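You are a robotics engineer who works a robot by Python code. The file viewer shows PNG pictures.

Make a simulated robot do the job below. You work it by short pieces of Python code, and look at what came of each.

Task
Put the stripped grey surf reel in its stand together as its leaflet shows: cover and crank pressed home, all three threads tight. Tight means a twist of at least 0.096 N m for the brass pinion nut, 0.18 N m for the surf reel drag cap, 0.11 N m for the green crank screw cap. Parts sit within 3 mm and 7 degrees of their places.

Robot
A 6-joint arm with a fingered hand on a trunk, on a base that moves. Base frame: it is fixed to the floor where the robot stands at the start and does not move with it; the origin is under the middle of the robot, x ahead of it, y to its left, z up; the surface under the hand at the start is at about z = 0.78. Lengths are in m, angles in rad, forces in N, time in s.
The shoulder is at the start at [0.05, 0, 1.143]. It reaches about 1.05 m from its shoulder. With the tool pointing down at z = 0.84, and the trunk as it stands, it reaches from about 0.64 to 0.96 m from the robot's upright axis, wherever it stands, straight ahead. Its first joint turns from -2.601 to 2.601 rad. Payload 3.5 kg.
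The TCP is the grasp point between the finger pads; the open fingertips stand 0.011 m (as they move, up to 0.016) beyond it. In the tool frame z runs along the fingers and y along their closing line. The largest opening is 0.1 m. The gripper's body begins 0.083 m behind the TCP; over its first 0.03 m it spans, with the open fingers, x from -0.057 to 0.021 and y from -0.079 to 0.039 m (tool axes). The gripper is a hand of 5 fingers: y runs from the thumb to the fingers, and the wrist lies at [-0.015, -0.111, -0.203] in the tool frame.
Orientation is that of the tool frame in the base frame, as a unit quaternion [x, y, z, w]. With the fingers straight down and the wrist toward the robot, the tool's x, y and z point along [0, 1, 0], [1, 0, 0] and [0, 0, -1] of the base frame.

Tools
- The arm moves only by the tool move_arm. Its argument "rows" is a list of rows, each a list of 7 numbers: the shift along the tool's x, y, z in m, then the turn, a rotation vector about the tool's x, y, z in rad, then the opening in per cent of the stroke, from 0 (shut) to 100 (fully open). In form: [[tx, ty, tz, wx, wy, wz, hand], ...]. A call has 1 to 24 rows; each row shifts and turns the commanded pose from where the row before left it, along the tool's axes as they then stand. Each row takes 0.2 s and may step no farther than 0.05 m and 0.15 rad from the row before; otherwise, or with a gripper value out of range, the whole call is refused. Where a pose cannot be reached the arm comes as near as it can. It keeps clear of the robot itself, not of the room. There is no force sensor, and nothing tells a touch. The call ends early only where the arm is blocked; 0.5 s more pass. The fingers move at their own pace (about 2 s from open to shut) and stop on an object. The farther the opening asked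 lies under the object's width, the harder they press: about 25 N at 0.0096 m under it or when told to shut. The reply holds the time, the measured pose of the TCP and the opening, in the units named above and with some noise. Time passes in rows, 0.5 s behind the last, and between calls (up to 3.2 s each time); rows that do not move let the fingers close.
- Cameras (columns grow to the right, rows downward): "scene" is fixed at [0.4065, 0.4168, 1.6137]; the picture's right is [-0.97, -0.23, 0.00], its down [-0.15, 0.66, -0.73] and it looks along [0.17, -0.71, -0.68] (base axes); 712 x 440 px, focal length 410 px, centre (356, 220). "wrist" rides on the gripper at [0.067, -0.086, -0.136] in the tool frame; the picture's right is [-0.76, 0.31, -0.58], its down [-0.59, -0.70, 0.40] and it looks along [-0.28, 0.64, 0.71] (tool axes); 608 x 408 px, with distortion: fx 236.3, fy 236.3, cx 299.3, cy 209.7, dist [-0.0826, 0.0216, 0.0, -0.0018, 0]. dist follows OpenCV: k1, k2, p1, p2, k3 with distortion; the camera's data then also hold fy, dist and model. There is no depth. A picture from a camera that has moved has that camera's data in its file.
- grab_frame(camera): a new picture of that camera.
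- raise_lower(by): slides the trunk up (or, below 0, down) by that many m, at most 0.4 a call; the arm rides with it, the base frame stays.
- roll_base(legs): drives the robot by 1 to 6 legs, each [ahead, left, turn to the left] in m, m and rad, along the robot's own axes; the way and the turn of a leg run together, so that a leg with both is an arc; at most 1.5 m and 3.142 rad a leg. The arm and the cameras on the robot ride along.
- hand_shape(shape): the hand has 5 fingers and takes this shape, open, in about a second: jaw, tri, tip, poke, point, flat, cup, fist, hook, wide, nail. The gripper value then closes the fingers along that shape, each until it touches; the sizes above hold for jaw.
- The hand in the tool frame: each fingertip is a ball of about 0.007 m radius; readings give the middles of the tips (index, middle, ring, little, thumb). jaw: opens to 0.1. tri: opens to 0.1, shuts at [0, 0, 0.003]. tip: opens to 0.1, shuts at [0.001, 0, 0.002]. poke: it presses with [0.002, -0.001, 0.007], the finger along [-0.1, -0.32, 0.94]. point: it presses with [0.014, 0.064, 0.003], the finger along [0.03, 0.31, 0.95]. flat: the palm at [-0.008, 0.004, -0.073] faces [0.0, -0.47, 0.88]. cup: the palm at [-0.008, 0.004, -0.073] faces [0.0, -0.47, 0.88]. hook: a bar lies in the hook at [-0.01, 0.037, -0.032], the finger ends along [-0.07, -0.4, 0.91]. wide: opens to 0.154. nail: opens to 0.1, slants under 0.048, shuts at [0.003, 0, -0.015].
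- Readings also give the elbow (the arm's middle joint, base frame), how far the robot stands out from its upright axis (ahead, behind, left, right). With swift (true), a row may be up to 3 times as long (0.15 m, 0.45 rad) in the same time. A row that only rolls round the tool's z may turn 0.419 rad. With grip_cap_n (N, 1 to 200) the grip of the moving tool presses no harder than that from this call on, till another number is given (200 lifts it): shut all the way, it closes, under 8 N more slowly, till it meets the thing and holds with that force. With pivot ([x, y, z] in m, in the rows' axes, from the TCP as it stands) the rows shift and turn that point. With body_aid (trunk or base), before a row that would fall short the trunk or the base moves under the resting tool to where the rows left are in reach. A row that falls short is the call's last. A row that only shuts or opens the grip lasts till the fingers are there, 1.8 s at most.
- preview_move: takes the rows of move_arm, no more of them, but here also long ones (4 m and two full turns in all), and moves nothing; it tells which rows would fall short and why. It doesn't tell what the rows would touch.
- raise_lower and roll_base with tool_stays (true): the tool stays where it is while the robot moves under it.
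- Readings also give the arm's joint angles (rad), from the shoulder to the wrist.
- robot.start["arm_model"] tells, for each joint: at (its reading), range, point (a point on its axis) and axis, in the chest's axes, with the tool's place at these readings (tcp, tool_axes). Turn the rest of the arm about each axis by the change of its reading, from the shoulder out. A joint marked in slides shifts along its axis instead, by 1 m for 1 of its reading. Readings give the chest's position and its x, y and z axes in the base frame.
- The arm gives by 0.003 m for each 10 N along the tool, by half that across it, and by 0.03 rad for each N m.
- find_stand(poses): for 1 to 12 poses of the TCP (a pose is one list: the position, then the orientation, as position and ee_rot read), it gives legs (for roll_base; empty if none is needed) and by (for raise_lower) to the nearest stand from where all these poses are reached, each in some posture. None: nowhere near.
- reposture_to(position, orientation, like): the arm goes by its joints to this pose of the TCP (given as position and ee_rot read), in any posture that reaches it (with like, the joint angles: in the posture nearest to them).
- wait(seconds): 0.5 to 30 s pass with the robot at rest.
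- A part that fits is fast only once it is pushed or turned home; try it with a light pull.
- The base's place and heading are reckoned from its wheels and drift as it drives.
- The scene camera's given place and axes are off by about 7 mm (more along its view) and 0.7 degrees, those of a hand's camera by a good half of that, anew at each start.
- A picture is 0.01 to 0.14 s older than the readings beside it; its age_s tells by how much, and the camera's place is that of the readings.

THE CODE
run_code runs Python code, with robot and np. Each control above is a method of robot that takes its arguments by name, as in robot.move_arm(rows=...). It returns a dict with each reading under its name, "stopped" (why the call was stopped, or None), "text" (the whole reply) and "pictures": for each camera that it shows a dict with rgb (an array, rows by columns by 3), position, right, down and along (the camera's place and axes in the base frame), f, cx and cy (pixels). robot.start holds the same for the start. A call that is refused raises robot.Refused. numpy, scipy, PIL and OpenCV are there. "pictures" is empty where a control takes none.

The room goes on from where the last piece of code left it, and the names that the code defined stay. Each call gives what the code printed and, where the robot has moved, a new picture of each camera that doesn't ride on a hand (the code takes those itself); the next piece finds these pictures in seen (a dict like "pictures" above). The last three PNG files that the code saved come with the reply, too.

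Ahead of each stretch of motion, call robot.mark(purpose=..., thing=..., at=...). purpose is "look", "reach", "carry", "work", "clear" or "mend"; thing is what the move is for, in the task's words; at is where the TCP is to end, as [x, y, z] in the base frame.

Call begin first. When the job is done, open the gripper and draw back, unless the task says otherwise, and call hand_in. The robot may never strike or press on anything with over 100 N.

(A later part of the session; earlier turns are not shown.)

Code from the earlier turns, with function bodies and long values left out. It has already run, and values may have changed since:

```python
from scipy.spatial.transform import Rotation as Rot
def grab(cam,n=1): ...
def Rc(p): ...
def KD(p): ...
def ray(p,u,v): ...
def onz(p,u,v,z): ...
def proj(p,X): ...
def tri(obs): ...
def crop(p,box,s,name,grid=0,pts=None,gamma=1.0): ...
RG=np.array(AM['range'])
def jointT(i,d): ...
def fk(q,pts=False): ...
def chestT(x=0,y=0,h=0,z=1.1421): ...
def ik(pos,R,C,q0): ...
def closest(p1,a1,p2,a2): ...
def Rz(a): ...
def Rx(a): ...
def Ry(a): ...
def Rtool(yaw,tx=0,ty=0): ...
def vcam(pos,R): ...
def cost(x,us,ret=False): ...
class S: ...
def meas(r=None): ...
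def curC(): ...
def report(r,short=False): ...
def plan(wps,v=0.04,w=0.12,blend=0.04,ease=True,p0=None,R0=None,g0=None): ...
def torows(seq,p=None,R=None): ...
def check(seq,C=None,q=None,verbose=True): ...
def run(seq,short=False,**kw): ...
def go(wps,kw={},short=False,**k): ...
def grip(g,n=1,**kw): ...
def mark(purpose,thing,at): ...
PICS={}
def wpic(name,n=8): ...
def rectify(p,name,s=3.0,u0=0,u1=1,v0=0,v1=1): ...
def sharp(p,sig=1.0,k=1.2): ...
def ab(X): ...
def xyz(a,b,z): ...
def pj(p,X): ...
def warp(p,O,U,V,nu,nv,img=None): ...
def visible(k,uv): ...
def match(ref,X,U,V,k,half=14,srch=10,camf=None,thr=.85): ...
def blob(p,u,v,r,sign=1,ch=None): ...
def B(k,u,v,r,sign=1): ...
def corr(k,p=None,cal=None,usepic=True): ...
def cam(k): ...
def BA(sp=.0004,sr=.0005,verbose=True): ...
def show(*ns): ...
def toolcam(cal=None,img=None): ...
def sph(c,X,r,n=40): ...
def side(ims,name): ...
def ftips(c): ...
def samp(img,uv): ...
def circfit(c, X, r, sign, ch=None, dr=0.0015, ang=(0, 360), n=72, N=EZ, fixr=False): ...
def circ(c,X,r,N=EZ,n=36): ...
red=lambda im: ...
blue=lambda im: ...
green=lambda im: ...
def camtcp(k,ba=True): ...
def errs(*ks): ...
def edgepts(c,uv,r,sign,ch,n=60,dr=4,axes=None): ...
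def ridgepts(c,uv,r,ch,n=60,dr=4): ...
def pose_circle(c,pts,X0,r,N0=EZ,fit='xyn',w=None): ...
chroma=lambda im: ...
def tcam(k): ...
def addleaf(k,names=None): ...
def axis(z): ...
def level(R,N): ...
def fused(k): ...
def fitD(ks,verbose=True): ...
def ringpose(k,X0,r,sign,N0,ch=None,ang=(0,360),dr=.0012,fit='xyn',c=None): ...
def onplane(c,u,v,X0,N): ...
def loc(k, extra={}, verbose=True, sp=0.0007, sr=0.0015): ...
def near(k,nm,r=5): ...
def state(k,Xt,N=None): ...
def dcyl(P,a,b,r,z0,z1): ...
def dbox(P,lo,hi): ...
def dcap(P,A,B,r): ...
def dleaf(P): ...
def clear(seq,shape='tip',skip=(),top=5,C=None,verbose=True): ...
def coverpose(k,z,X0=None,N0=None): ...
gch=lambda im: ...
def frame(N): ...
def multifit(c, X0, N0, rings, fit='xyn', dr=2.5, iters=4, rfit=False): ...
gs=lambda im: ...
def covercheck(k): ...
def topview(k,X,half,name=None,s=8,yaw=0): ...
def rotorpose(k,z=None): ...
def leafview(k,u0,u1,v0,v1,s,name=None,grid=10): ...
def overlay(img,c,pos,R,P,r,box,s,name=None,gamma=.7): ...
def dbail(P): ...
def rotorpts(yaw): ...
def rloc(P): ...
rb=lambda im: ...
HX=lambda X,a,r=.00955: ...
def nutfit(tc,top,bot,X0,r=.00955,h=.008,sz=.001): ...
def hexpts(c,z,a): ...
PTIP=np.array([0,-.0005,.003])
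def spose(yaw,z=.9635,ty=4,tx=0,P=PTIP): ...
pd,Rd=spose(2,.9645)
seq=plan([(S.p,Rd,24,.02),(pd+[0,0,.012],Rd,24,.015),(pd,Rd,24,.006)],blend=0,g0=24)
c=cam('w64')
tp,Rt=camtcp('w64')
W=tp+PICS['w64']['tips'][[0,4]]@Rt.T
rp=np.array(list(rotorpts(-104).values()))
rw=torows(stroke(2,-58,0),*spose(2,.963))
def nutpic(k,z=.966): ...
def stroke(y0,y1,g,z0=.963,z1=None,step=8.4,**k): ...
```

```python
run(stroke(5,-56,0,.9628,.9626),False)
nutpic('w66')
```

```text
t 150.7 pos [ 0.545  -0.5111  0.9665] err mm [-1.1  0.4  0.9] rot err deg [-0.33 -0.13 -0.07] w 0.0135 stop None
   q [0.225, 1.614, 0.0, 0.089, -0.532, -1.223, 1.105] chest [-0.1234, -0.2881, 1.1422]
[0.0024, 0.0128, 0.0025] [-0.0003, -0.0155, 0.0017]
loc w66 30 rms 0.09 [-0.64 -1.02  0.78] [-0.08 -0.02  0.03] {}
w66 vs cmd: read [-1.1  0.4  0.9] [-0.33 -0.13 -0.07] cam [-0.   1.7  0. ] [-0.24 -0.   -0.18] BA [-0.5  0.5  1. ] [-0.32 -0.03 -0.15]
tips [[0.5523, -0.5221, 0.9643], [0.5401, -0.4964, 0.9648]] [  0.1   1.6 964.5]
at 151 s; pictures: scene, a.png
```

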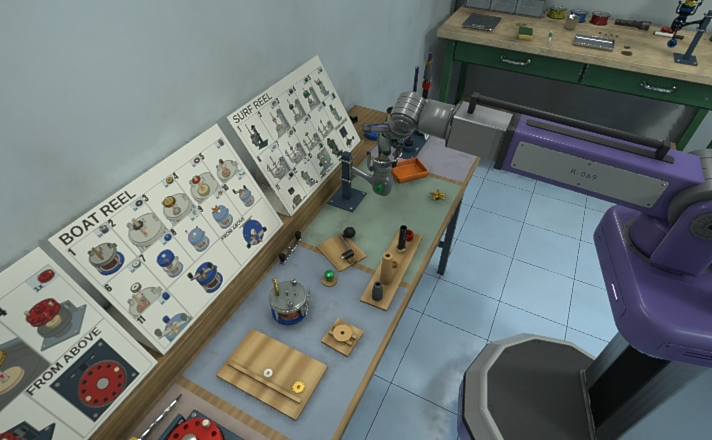

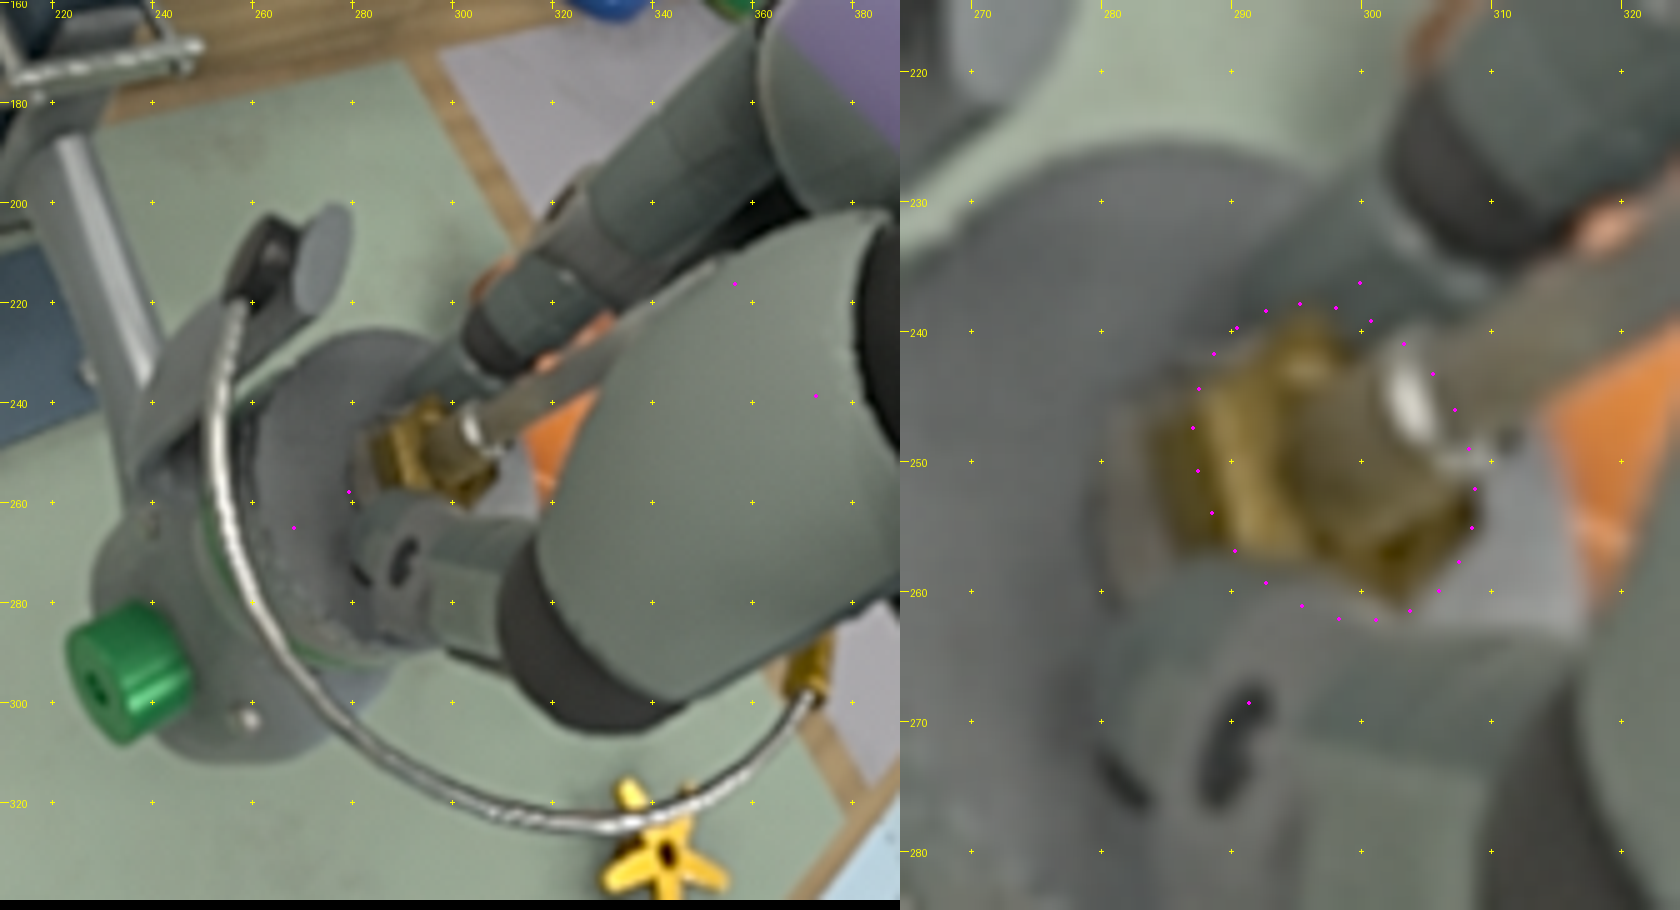

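```python
def rotoryaw(k,uvL=None,uvR=None):
    c=cam(k);out=[]
    if uvL is not None:
        P=onz(c,*uvL,.9985)-axis(0);out.append((round(float(np.degrees(np.arctan2(-P[1],-P[0]))),1),round(float(np.hypot(*P[:2])*1e3),1)))
    return out
print(rotoryaw('w63',(245,230.5)),rotoryaw('w64',(277.3,196.5)),rotoryaw('w65',(280.2,193)),rotoryaw('w66',(274,211.5)))
print(np.array(S.last['fingertips']))
for n,X in rotorpts(-104).items(): print(n,ab(X-axis(0)))
PICS['S66']=grab('scene',16)
crop(sharp(PICS['S66']),(350,100,430,200),10,'a.png',grid=10,gamma=.7)
crop(sharp(PICS['w66']),(150,130,450,408),4,'b.png',grid=20,gamma=.7)
```

```text
[(-109.6, 39.4)] [(-110.4, 39.6)] [(-110.4, 39.8)] [(-147.5, 37.1)]
[[ 0.0024  0.0128  0.0025]
 [-0.008  -0.0148 -0.0489]
 [-0.0233 -0.02   -0.0551]
 [-0.032  -0.0169 -0.0624]
 [-0.0003 -0.0155  0.0017]]
roller [-0.0209 -0.043   0.9981]
hingeL [-0.0002  0.043   0.9915]
armR [-0.     -0.0412  0.9973]
armL [0.0002 0.0379 0.9967]
at 151 s; pictures: a.png, b.png
```

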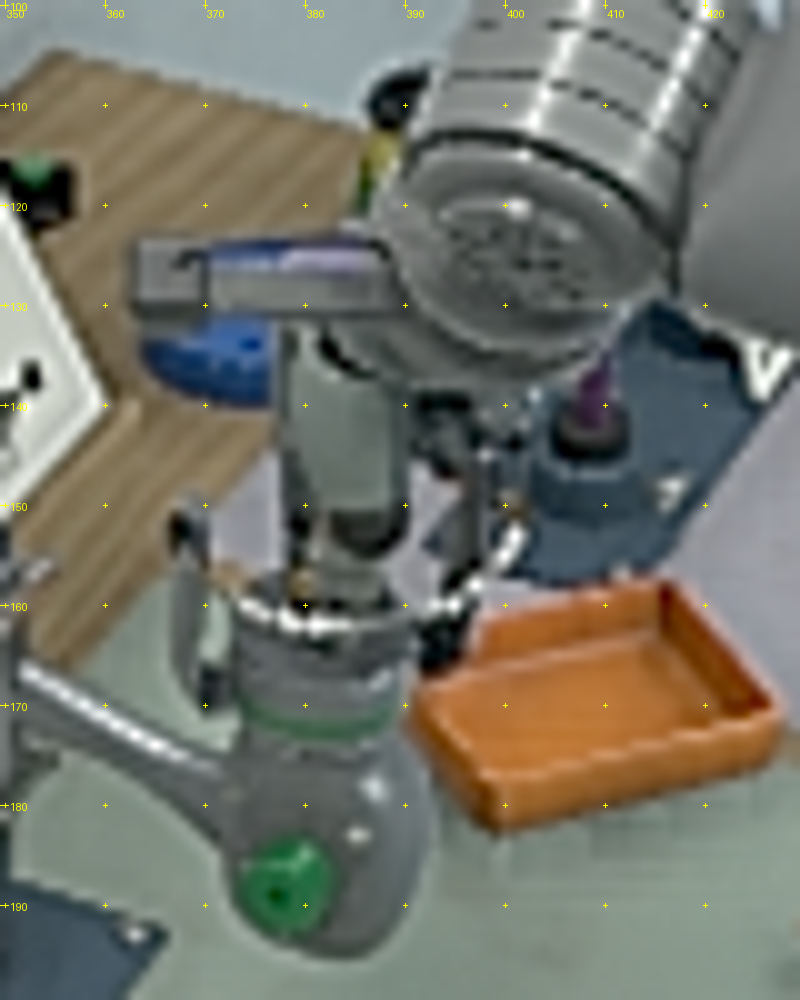

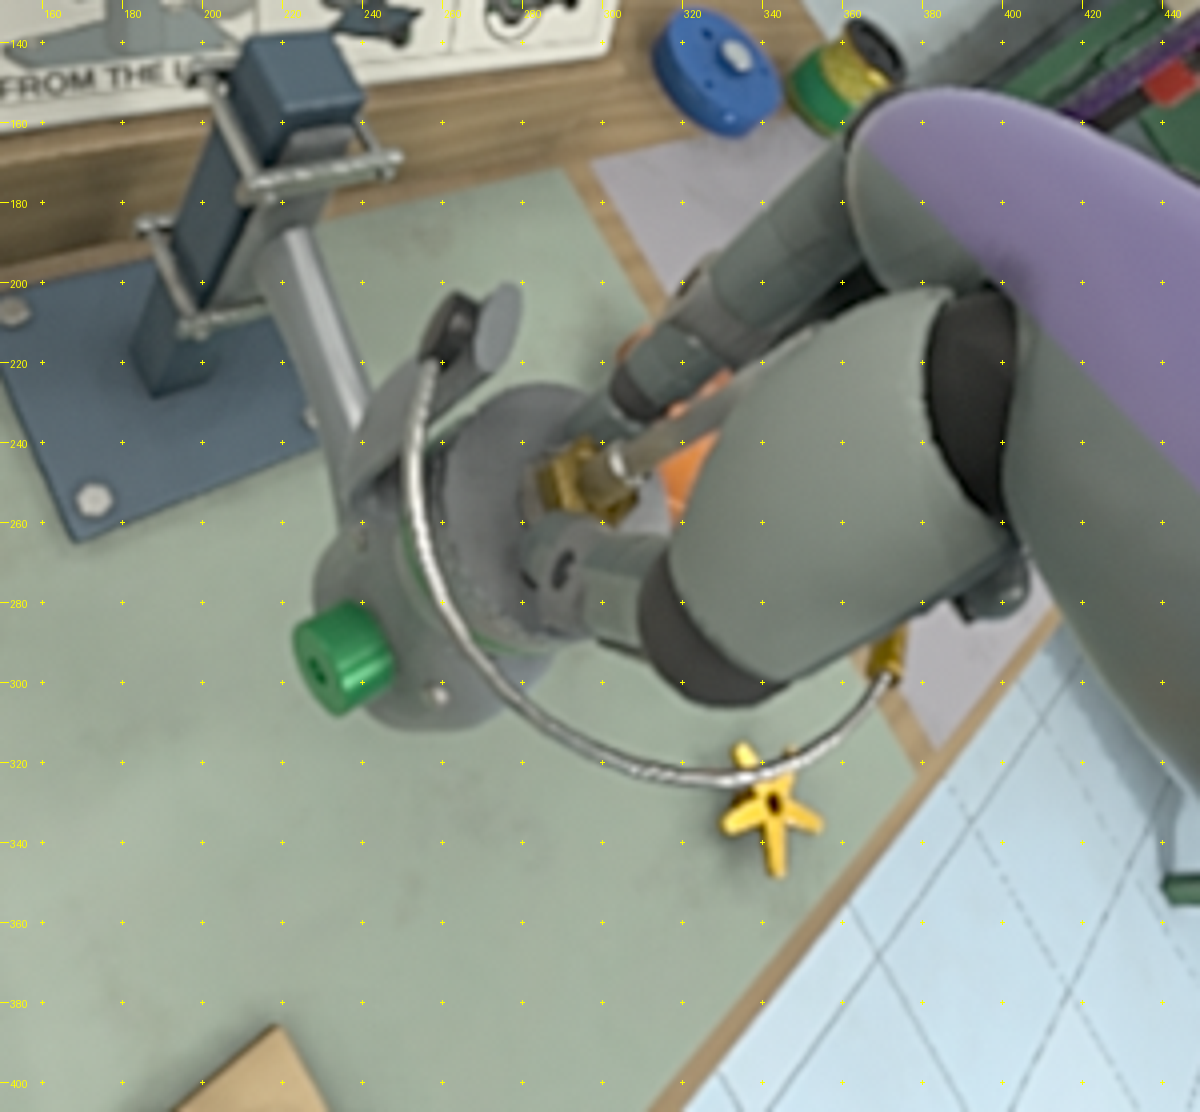

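```python
mark('mend','rotor',spose(40,.9638)[0])
run([(*spose(-56,.963),23)]+stroke(-56,40,23,.9634,.9638),False)
nutpic('w67')
```

```text
t 154.0 pos [ 0.5454 -0.5111  0.9667] err mm [-1.3 -0.2 -0.1] rot err deg [-0.11 -0.27 -0.33] w 0.0228 stop None
   q [0.508, 1.614, 0.0, 0.129, 0.578, -1.297, -1.007] chest [-0.1231, -0.2885, 1.1421]
[0.0, 0.0188, 0.0043] [-0.0002, -0.0195, 0.0033]
loc w67 24 rms 0.06 [ 0.91 -0.77 -0.11] [-0.08 -0.03 -0.05] {}
w67 vs cmd: read [-1.3 -0.2 -0.1] [-0.11 -0.27 -0.33] cam [-1.5  0.9 -0.6] [ 0.01 -0.33 -0.15] BA [-0.5 -0.1 -0.6] [-0.07 -0.37 -0.2 ]
tips [[0.563, -0.5026, 0.962], [0.5286, -0.5195, 0.9628]] [ -0.3  -0.1 962.4]
at 154 s; pictures: scene, a.png
```

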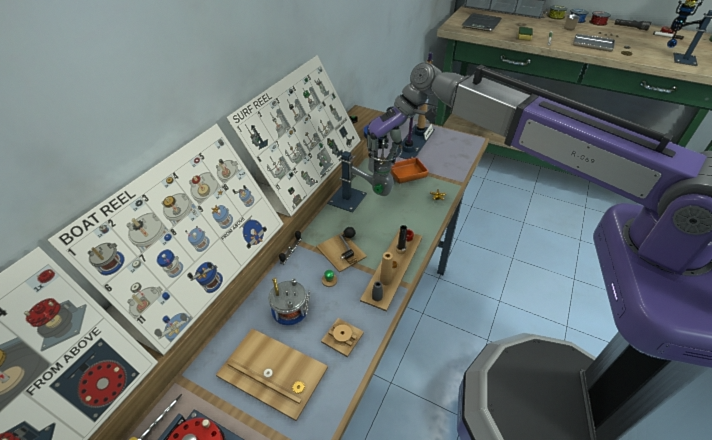

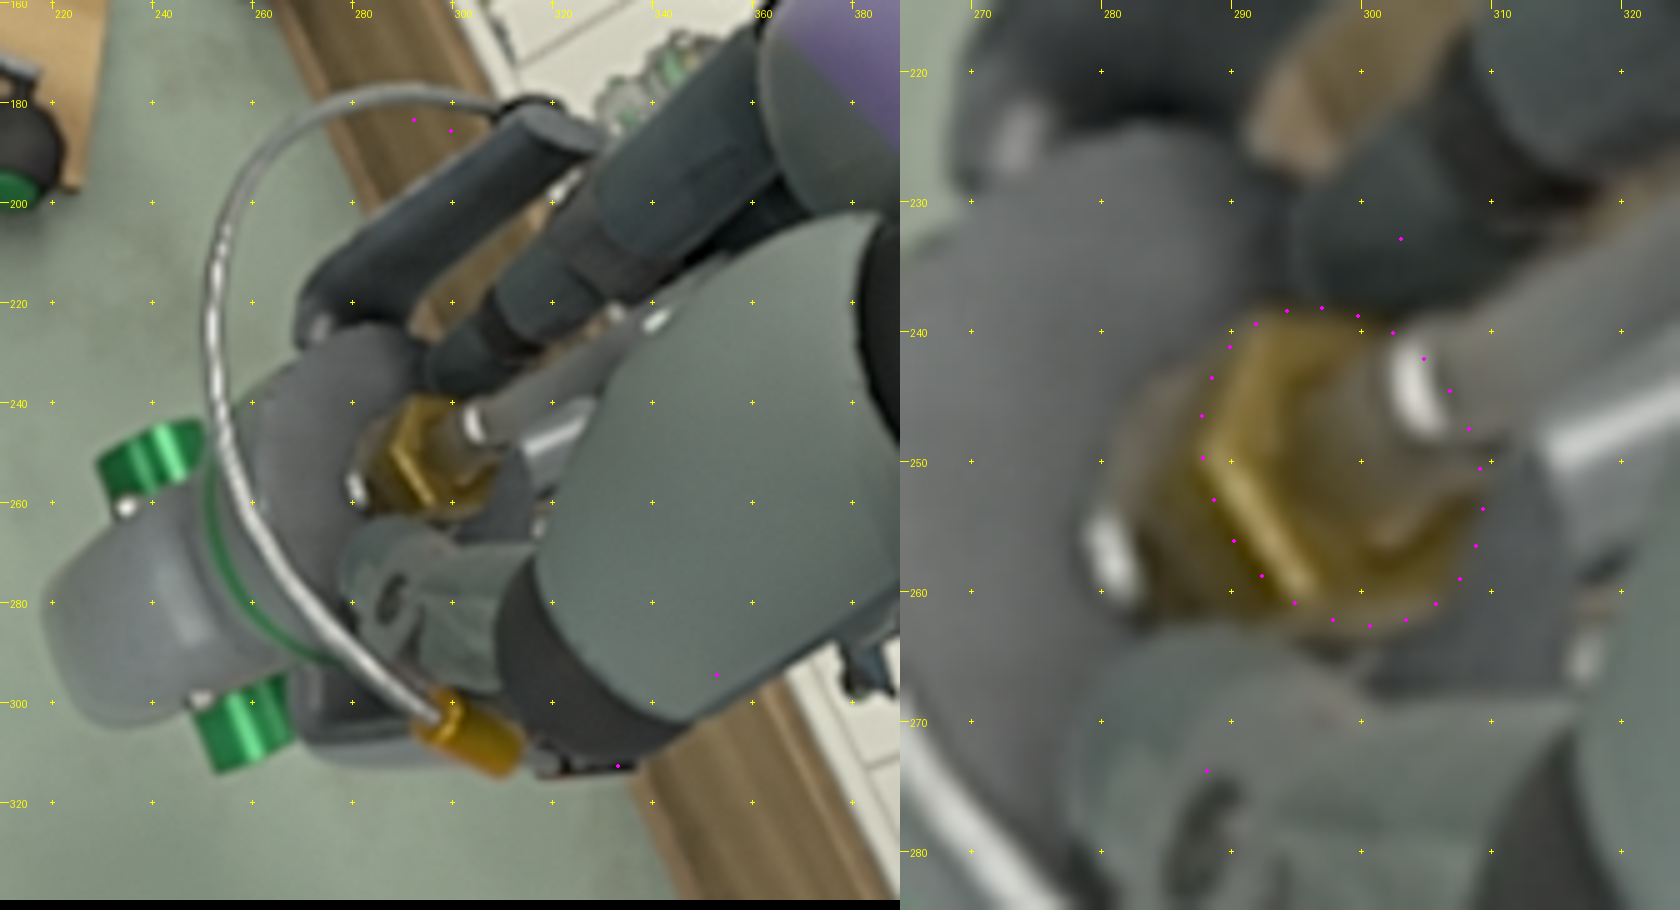

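```python
def nutang(k,uvs,z=.9655):
    c=cam(k);o=[]
    for uv in uvs:
        P=onz(c,*uv,z)-axis(0);o.append((round(float((np.degrees(np.arctan2(P[1],P[0]))+14+30)%60),1),round(float(np.hypot(*P[:2])*1e3),1)))
    return o
print(rotoryaw('w67',(322,185)))
print('flat normals (table yaw), r');print(nutang('w64',[(287,245),(289.5,259),(295.5,240)]));print(nutang('w65',[(288,245),(290.5,258),(296,239.5)]));print(nutang('w66',[(287.5,245),(296,238.5),(303,261),(309.5,253.5)]));print(nutang('w67',[(292,239),(287.7,250),(296,261.5)]))
def nutfitw(k,a0,z0=.9655):
    c=cam(k);g=gs(c['rgb']) if False else None
side([crop(sharp(cam(k)),(272,228,317,273),14,None,grid=5,gamma=.6) for k in('w65','w66','w67')],'a.png')
```

```text
[(-133.3, 40.0)]
flat normals (table yaw), r
[(58.5, 9.4), (9.6, 9.1), (0.1, 9.7)]
[(5.3, 9.6), (8.8, 9.2), (8.4, 9.7)]
[(11.5, 9.2), (5.1, 9.3), (25.2, 9.0), (21.3, 10.6)]
[(6.5, 9.8), (10.8, 9.4), (17.9, 9.3)]
at 154 s; pictures: a.png
```

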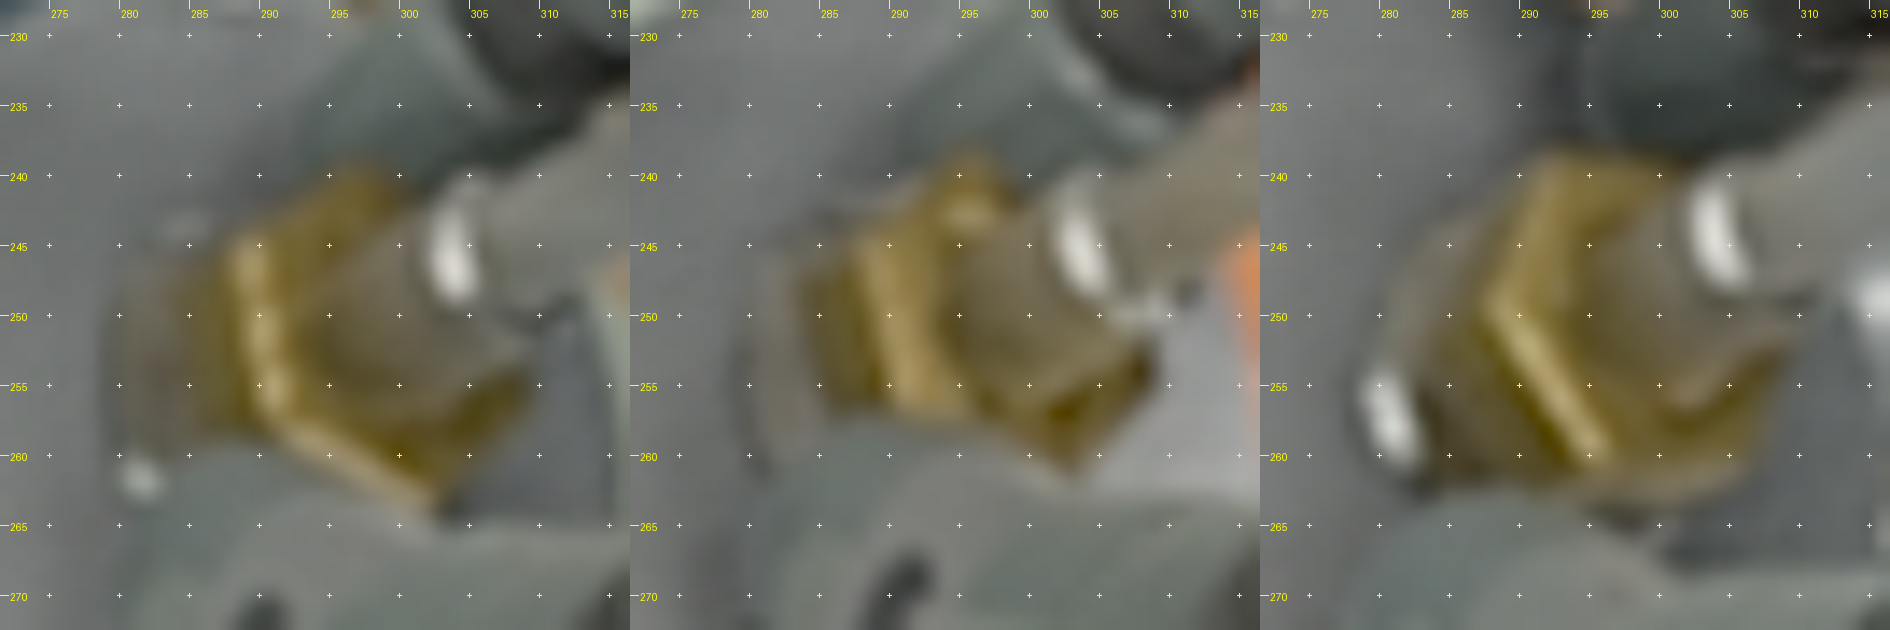

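```python
mark('work','brass pinion nut',spose(9,.9626)[0])
run(stroke(40,69,23,.9638,.9632)+[(*spose(69,.9632),0)]+stroke(69,9,0,.9628,.9624),False,grip_cap_n=12)
nutpic('w68')
```

```text
t 154.9 pos [ 0.5458 -0.5109  0.9665] err mm [-0.8  0.3  1.1] rot err deg [-0.04 -0.2  51.31] w 0.0228 stop None
   q [0.518, 1.611, 0.0, 0.169, 0.646, -1.511, -1.312] chest [-0.123, -0.2885, 1.1421]
[0.0, 0.0188, 0.0043] [-0.0002, -0.0195, 0.0033]
loc w68 32 rms 0.14 [-0.45 -1.23 -2.72] [ 0.2  -0.26  0.16] {}
w68 vs cmd: read [-0.8  0.3  1.1] [-0.04 -0.2  51.31] cam [0.7 0.1 1. ] [ 0.05 -0.22 51.39] BA [ 0.8 -0.3 -1.2] [ 0.12 -0.55 51.55]
tips [[0.5602, -0.4976, 0.9601], [0.534, -0.5256, 0.9607]] [  1.   -0.7 960.4]
at 155 s; pictures: scene, a.png
```

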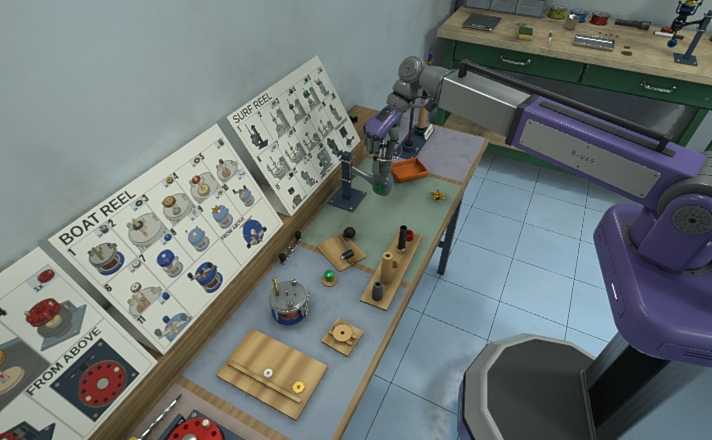

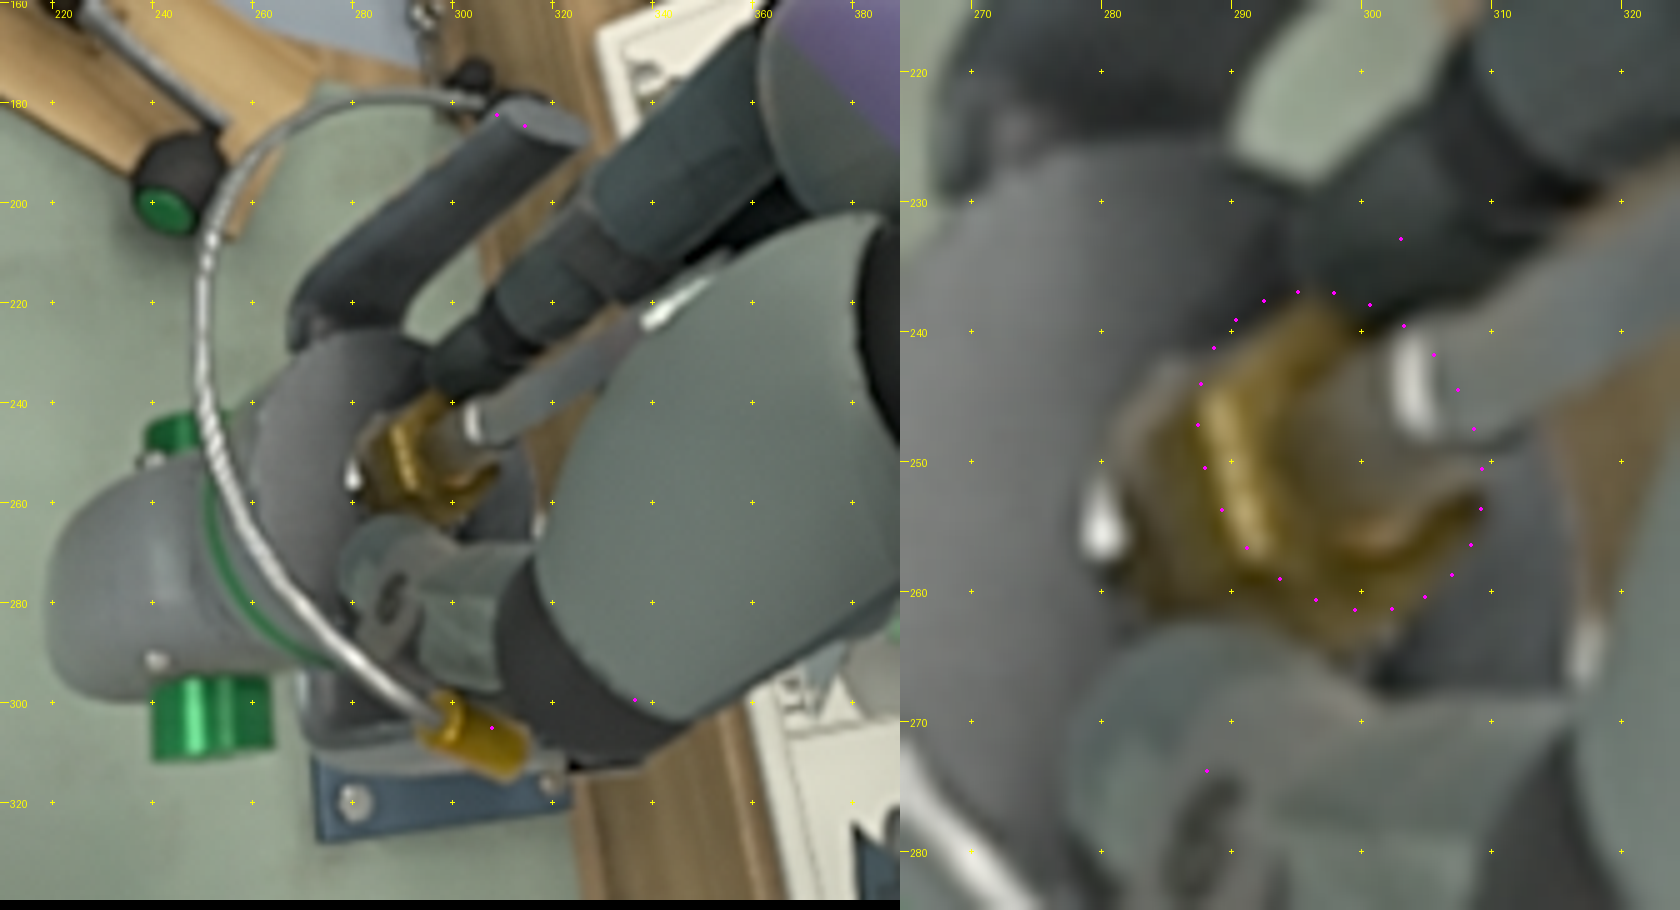

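```python
print(S.last['text']);print(RG)
print(rotoryaw('w68',(319,184)));print(nutang('w68',[(288,244.5),(291.5,258),(296,238)]))
p,R=meas();print(np.degrees(Rot.from_matrix(Rtool(-14,0,4).T@R).as_rotvec()), np.degrees(np.arctan2(R[1,1],R[0,1]))+14)
for y in (55,58,60,62,65,69,72):
    for tx,ty in((0,4),(0,1),(2,4),(-2,4)):
        q,e=ik(*spose(y,.963,ty,tx),curC(),np.array(S.last['joint angles']));print(y,tx,ty,q.round(2)[5],round(e,4),end=' | ')
    print()
```

```text
clock: 154.9
position: [0.5458, -0.5109, 0.9665]
ee_rot: [0.372, 0.928, 0.014, -0.031]
grip_width: 0.0228
shape: tip
fingertips: [[0.0, 0.0188, 0.0043], [-0.009, -0.0123, -0.0329], [-0.0236, -0.0168, -0.041], [-0.0341, -0.0161, -0.0489], [-0.0002, -0.0195, 0.0033]]
joint angles: [0.518, 1.611, 0.0, 0.169, 0.646, -1.511, -1.312]
elbow: [0.4026, -0.5624, 1.1672]
out of reach, approached as far as the arm can: row 4 (row 4: the arm would meet the robot's body; short by 0.0 m and 0.122 rad)
joints allow a turn about the tool's z of: [3.142, 0.0]
trunk travel left (down, up): [-0.638, 0.072]
robot x, y, heading: [-0.124, -0.2905, -0.002]
stands out: [0.735, 0.342, 0.31, 0.385]
chest position: [-0.123, -0.2885, 1.1421]
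chest axes: [[1.0, -0.0016, -0.0008], [0.0016, 1.0, 0.0001], [0.0008, -0.0001, 1.0]]
[[-2.5656  2.5656]
 [ 0.6632  2.4085]
 [ 0.      0.    ]
 [ 0.      0.3316]
 [-2.8623  2.8623]
 [-2.0071  2.0071]
 [-3.002   3.002 ]]
[(-108.4, 38.0)]
[(10.1, 9.0), (15.8, 9.8), (4.7, 8.8)]
[  3.9998  -0.0084 -60.1737] 60.30636348445808
55 0 4 -1.46 0.0 | 55 0 1 -1.42 0.0 | 55 2 4 -1.47 0.0 | 55 -2 4 -1.45 0.0 | 
58 0 4 -1.49 0.0 | 58 0 1 -1.45 0.0 | 58 2 4 -1.49 0.0 | 58 -2 4 -1.48 0.0 | 
60 0 4 -1.51 0.0 | 60 0 1 -1.47 0.0 | 60 2 4 -1.51 0.0 | 60 -2 4 -1.5 0.0 | 
62 0 4 -1.53 0.0 | 62 0 1 -1.49 0.0 | 62 2 4 -1.53 0.0 | 62 -2 4 -1.52 0.0 | 
65 0 4 -1.56 0.0 | 65 0 1 -1.52 0.0 | 65 2 4 -1.56 0.0 | 65 -2 4 -1.56 0.0 | 
69 0 4 -1.6 0.0 | 69 0 1 -1.56 0.0 | 69 2 4 -1.6 0.0 | 69 -2 4 -1.6 0.0 | 
72 0 4 -1.63 0.0 | 72 0 1 -1.59 0.0 | 72 2 4 -1.63 0.0 | 72 -2 4 -1.63 0.0 |
at 155 s; pictures: none, as the robot has not moved
```

```python
r=robot.grab_frame(camera='wrist');print({k:r[k] for k in r if k in('clock','position','ee_rot','joint angles')})
if 'position' in r: S.last=r
S.p,S.R=spose(62,.9633);S.g=23
nutpic('w69')
```

```text
{}
[0.0, 0.0188, 0.0043] [-0.0002, -0.0195, 0.0033]
loc w69 32 rms 0.13 [-0.46 -1.23 -2.72] [ 0.2  -0.26  0.16] {}
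w69 vs cmd: read [-0.8 -0.2  0.2] [ 0.05 -0.19 -1.69] cam [ 0.7 -0.4  0.1] [ 0.14 -0.17 -1.61] BA [ 0.8 -0.8 -2.1] [ 0.34 -0.43 -1.45]
tips [[0.5602, -0.4976, 0.9601], [0.534, -0.5256, 0.9607]] [  1.   -0.7 960.4]
at 155 s; pictures: a.png
```

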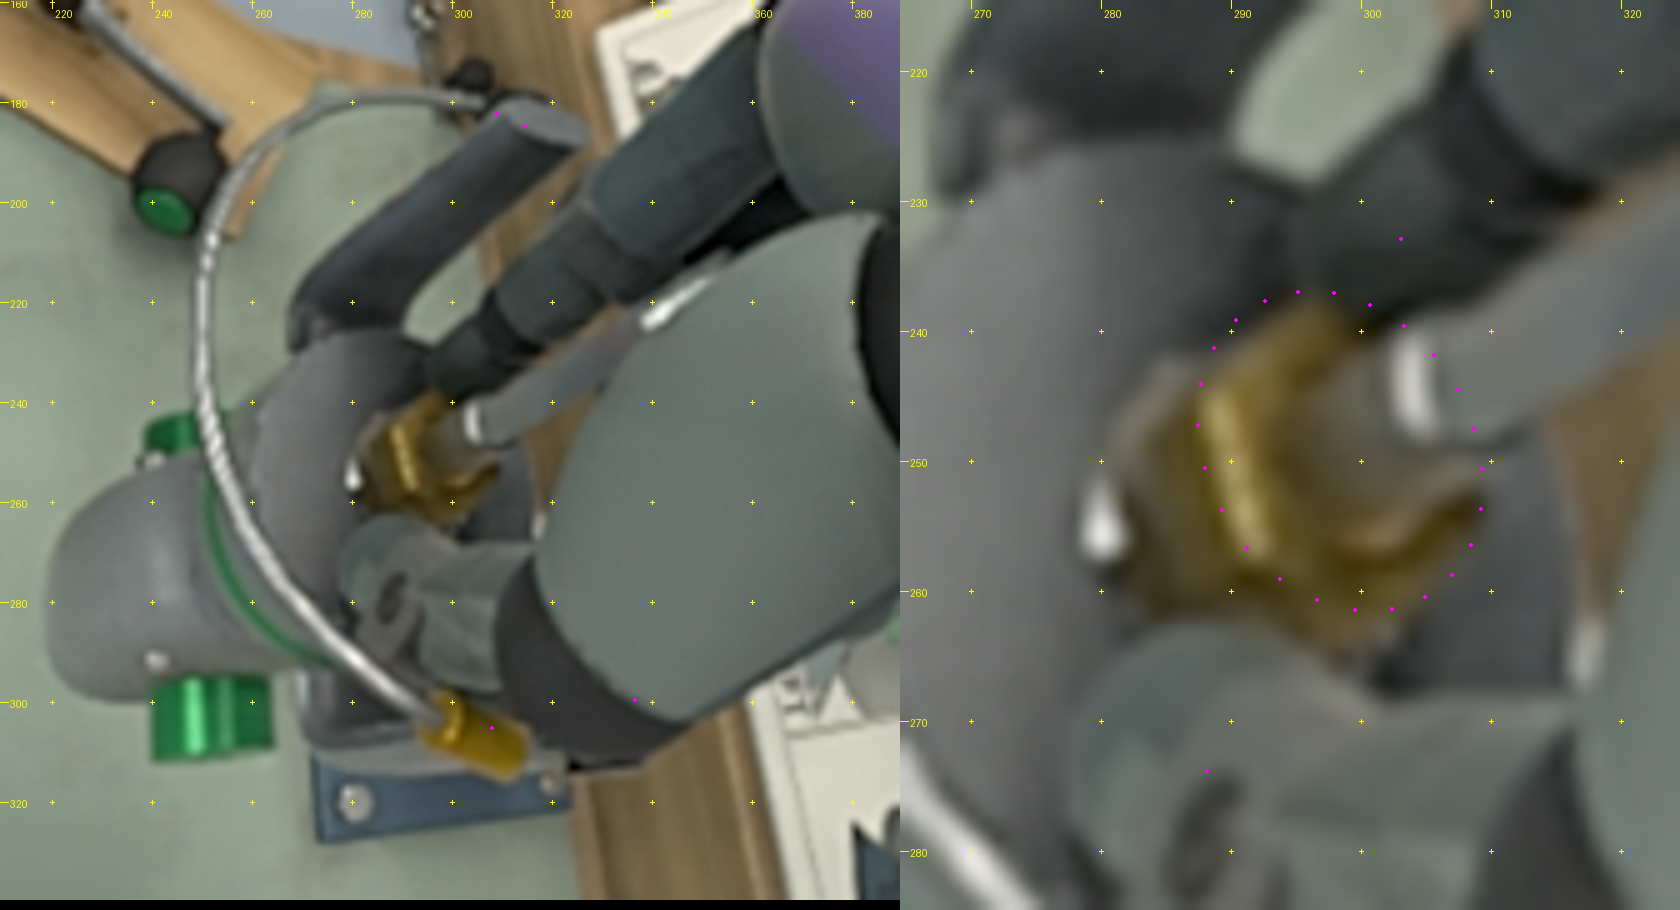

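```python
mark('work','brass pinion nut',spose(0,.9626)[0])
r=grip(0,1,grip_cap_n=12);print(r['text'])
p,R=meas();print(np.degrees(np.arctan2(R[1,1],R[0,1]))+14)
nutpic('w70');print(rotoryaw('w70',(319,184)))
```

```text
t 156.5 pos [ 0.5457 -0.5103  0.9666] err mm [-0.9  0.4  0.3] rot err deg [ 0.2  -0.12 -1.74] w 0.0212 stop None
clock: 156.5
position: [0.5457, -0.5103, 0.9666]
ee_rot: [0.372, 0.927, 0.015, -0.032]
grip_width: 0.0212
shape: tip
fingertips: [[0.0018, 0.0142, 0.0035], [-0.0075, -0.0144, -0.0412], [-0.024, -0.0183, -0.0482], [-0.0312, -0.0171, -0.058], [0.0004, -0.0136, 0.0023]]
joint angles: [0.52, 1.611, 0.0, 0.171, 0.646, -1.511, -1.311]
elbow: [0.3987, -0.5632, 1.1664]
joints allow a turn about the tool's z of: [3.142, 0.0]
trunk travel left (down, up): [-0.638, 0.072]
robot x, y, heading: [-0.124, -0.2905, -0.002]
stands out: [0.735, 0.342, 0.31, 0.386]
chest position: [-0.1233, -0.2888, 1.1421]
chest axes: [[1.0, -0.0016, -0.0007], [0.0016, 1.0, 0.0003], [0.0007, -0.0003, 1.0]]
60.26125166957583
[0.0018, 0.0142, 0.0035] [0.0004, -0.0136, 0.0023]
loc w70 32 rms 0.14 [ 0.39 -2.05 -3.06] [ 0.13 -0.17  0.13] {}
w70 vs cmd: read [-0.9  0.4  0.3] [ 0.2  -0.12 -1.74] cam [-0.7 -0.3  0.4] [ 0.24 -0.22 -1.72] BA [ 0.  -1.8 -2.3] [ 0.38 -0.38 -1.59]
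tips [[0.555, -0.5008, 0.9608], [0.5369, -0.5219, 0.9616]] [ -0.2  -0.4 961.2]
[(-107.6, 36.7)]
at 156 s; pictures: scene, a.png
```

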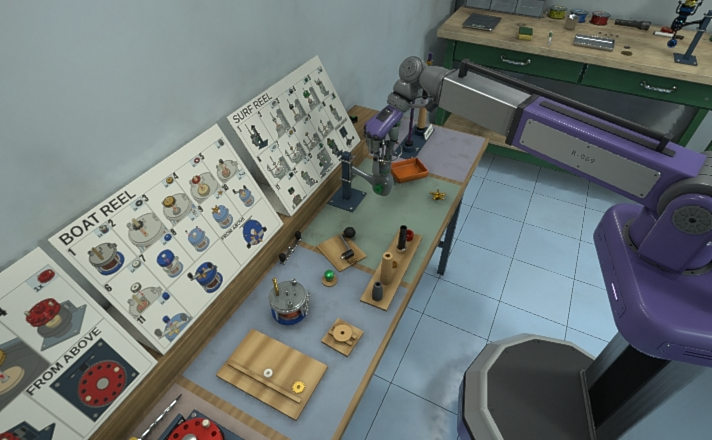

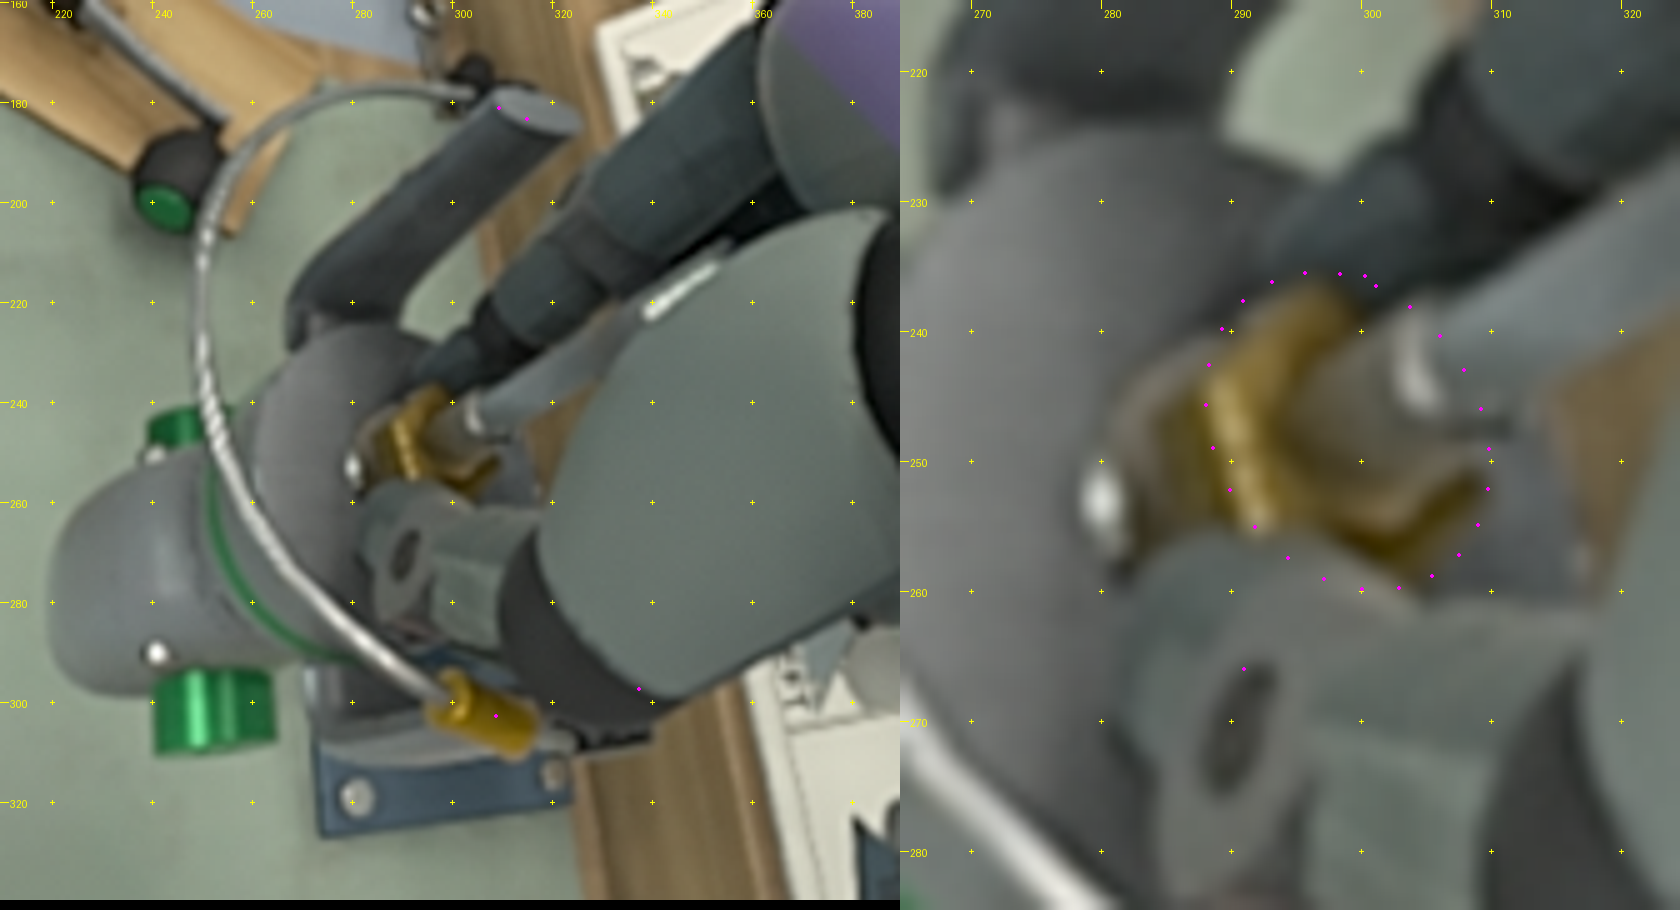

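```python
S.p,S.R=spose(60.6,.9633)
run(stroke(60.6,2,0,.963,.9626),False)
p,R=meas();print(np.degrees(np.arctan2(R[1,1],R[0,1]))+14)
nutpic('w71')
```

```text
t 158.4 pos [ 0.5452 -0.5101  0.9666] err mm [-1.4  1.1  1. ] rot err deg [ 0.26  0.23 -0.1 ] w 0.0208 stop None
   q [0.422, 1.618, 0.0, 0.075, 0.218, -1.007, -0.248] chest [-0.1241, -0.2888, 1.1416]
1.9032409761174751
[0.0009, 0.0131, 0.0032] [0.0002, -0.0137, 0.0026]
loc w71 34 rms 0.05 [ 1.28  0.58 -0.43] [ 0.02 -0.01  0.01] {}
w71 vs cmd: read [-1.4  1.1  1. ] [ 0.26  0.23 -0.1 ] cam [-2.6 -0.6  1. ] [ 0.18  0.24 -0.1 ] BA [-1.3  0.   0.6] [ 0.19  0.23 -0.09]
tips [[0.5583, -0.5128, 0.963], [0.532, -0.508, 0.9636]] [ -1.    0.5 963.3]
at 158 s; pictures: scene, a.png
```

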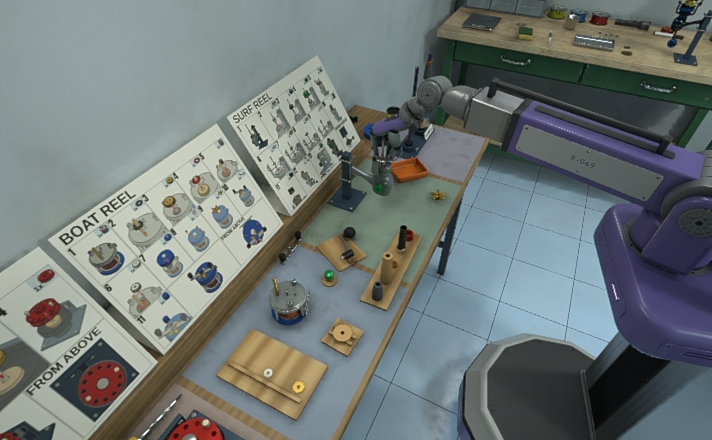

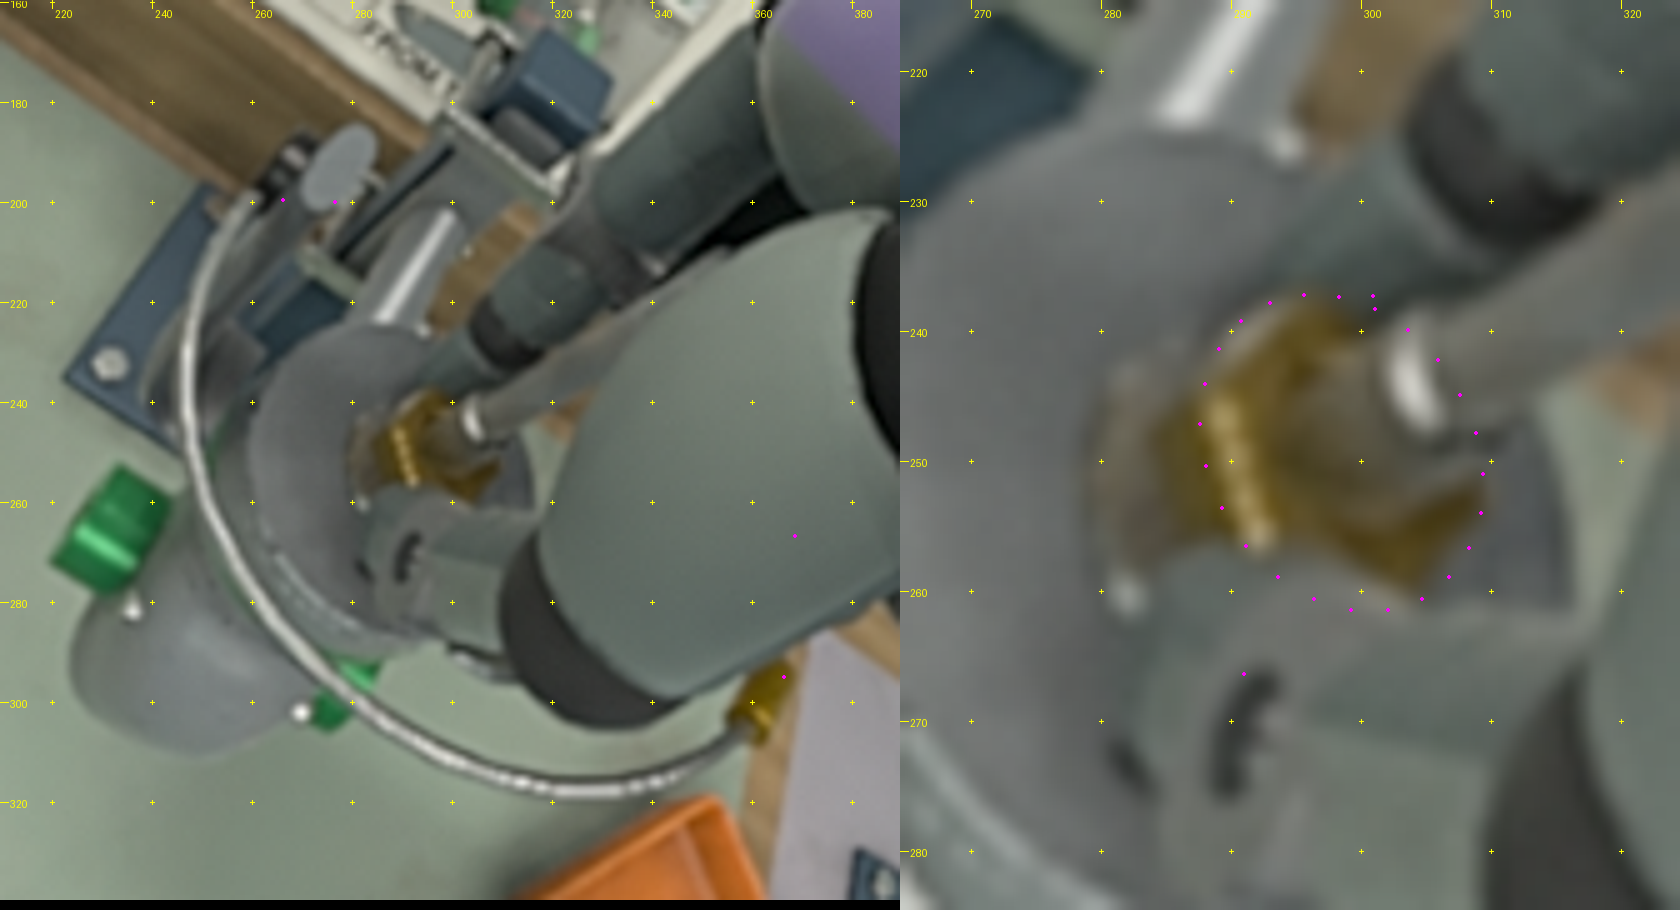

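```python
S.p=S.p+np.array([-.0007,0,0])
def cycle(y_from,y0,y1,z=.9627,push=0,cap=12,g=23):
    seq=[(*spose(y_from,z),g)]+stroke(y_from,y0,g,z+.0006,z+.0006)
    if push:
        p,R,_=seq[-1];seq[-2]=(seq[-2][0]-R[:,0]*push*.5,seq[-2][1],g);seq[-1]=(p-R[:,0]*push,R,g);seq+=[seq[-1],(p,R,g)]
    seq+=[(*spose(y0,z+.0006),0)]+stroke(y0,y1,0,z,z-.0002)
    mark('work','brass pinion nut',seq[-1][0]);r=run(seq,True,grip_cap_n=cap)
    if 'out of reach' in r['text']: print('SHORT',r['text'])
cycle(2,59,-5,push=.0045)
nutpic('w72')
```

```text
t 163.2 pos [ 0.5449 -0.5106  0.9671] err mm [-1.6  0.7  1.6] rot err deg [ 0.18 -0.09 -0.15] w 0.0134 stop None
[0.0009, 0.0131, 0.0032] [-0.0024, -0.0129, 0.0032]
loc w72 37 rms 0.05 [ 1.02 -0.52  0.06] [-0.04 -0.04 -0.04] {}
w72 vs cmd: read [-1.6  0.7  1.6] [ 0.18 -0.09 -0.15] cam [-2.4  0.1  0.6] [ 0.12 -0.18 -0.04] BA [-1.3 -0.6  0.8] [ 0.08 -0.22 -0.08]
tips [[0.5579, -0.5151, 0.9632], [0.5323, -0.5097, 0.9629]] [ -1.   -1.4 963.1]
at 163 s; pictures: scene, a.png
```

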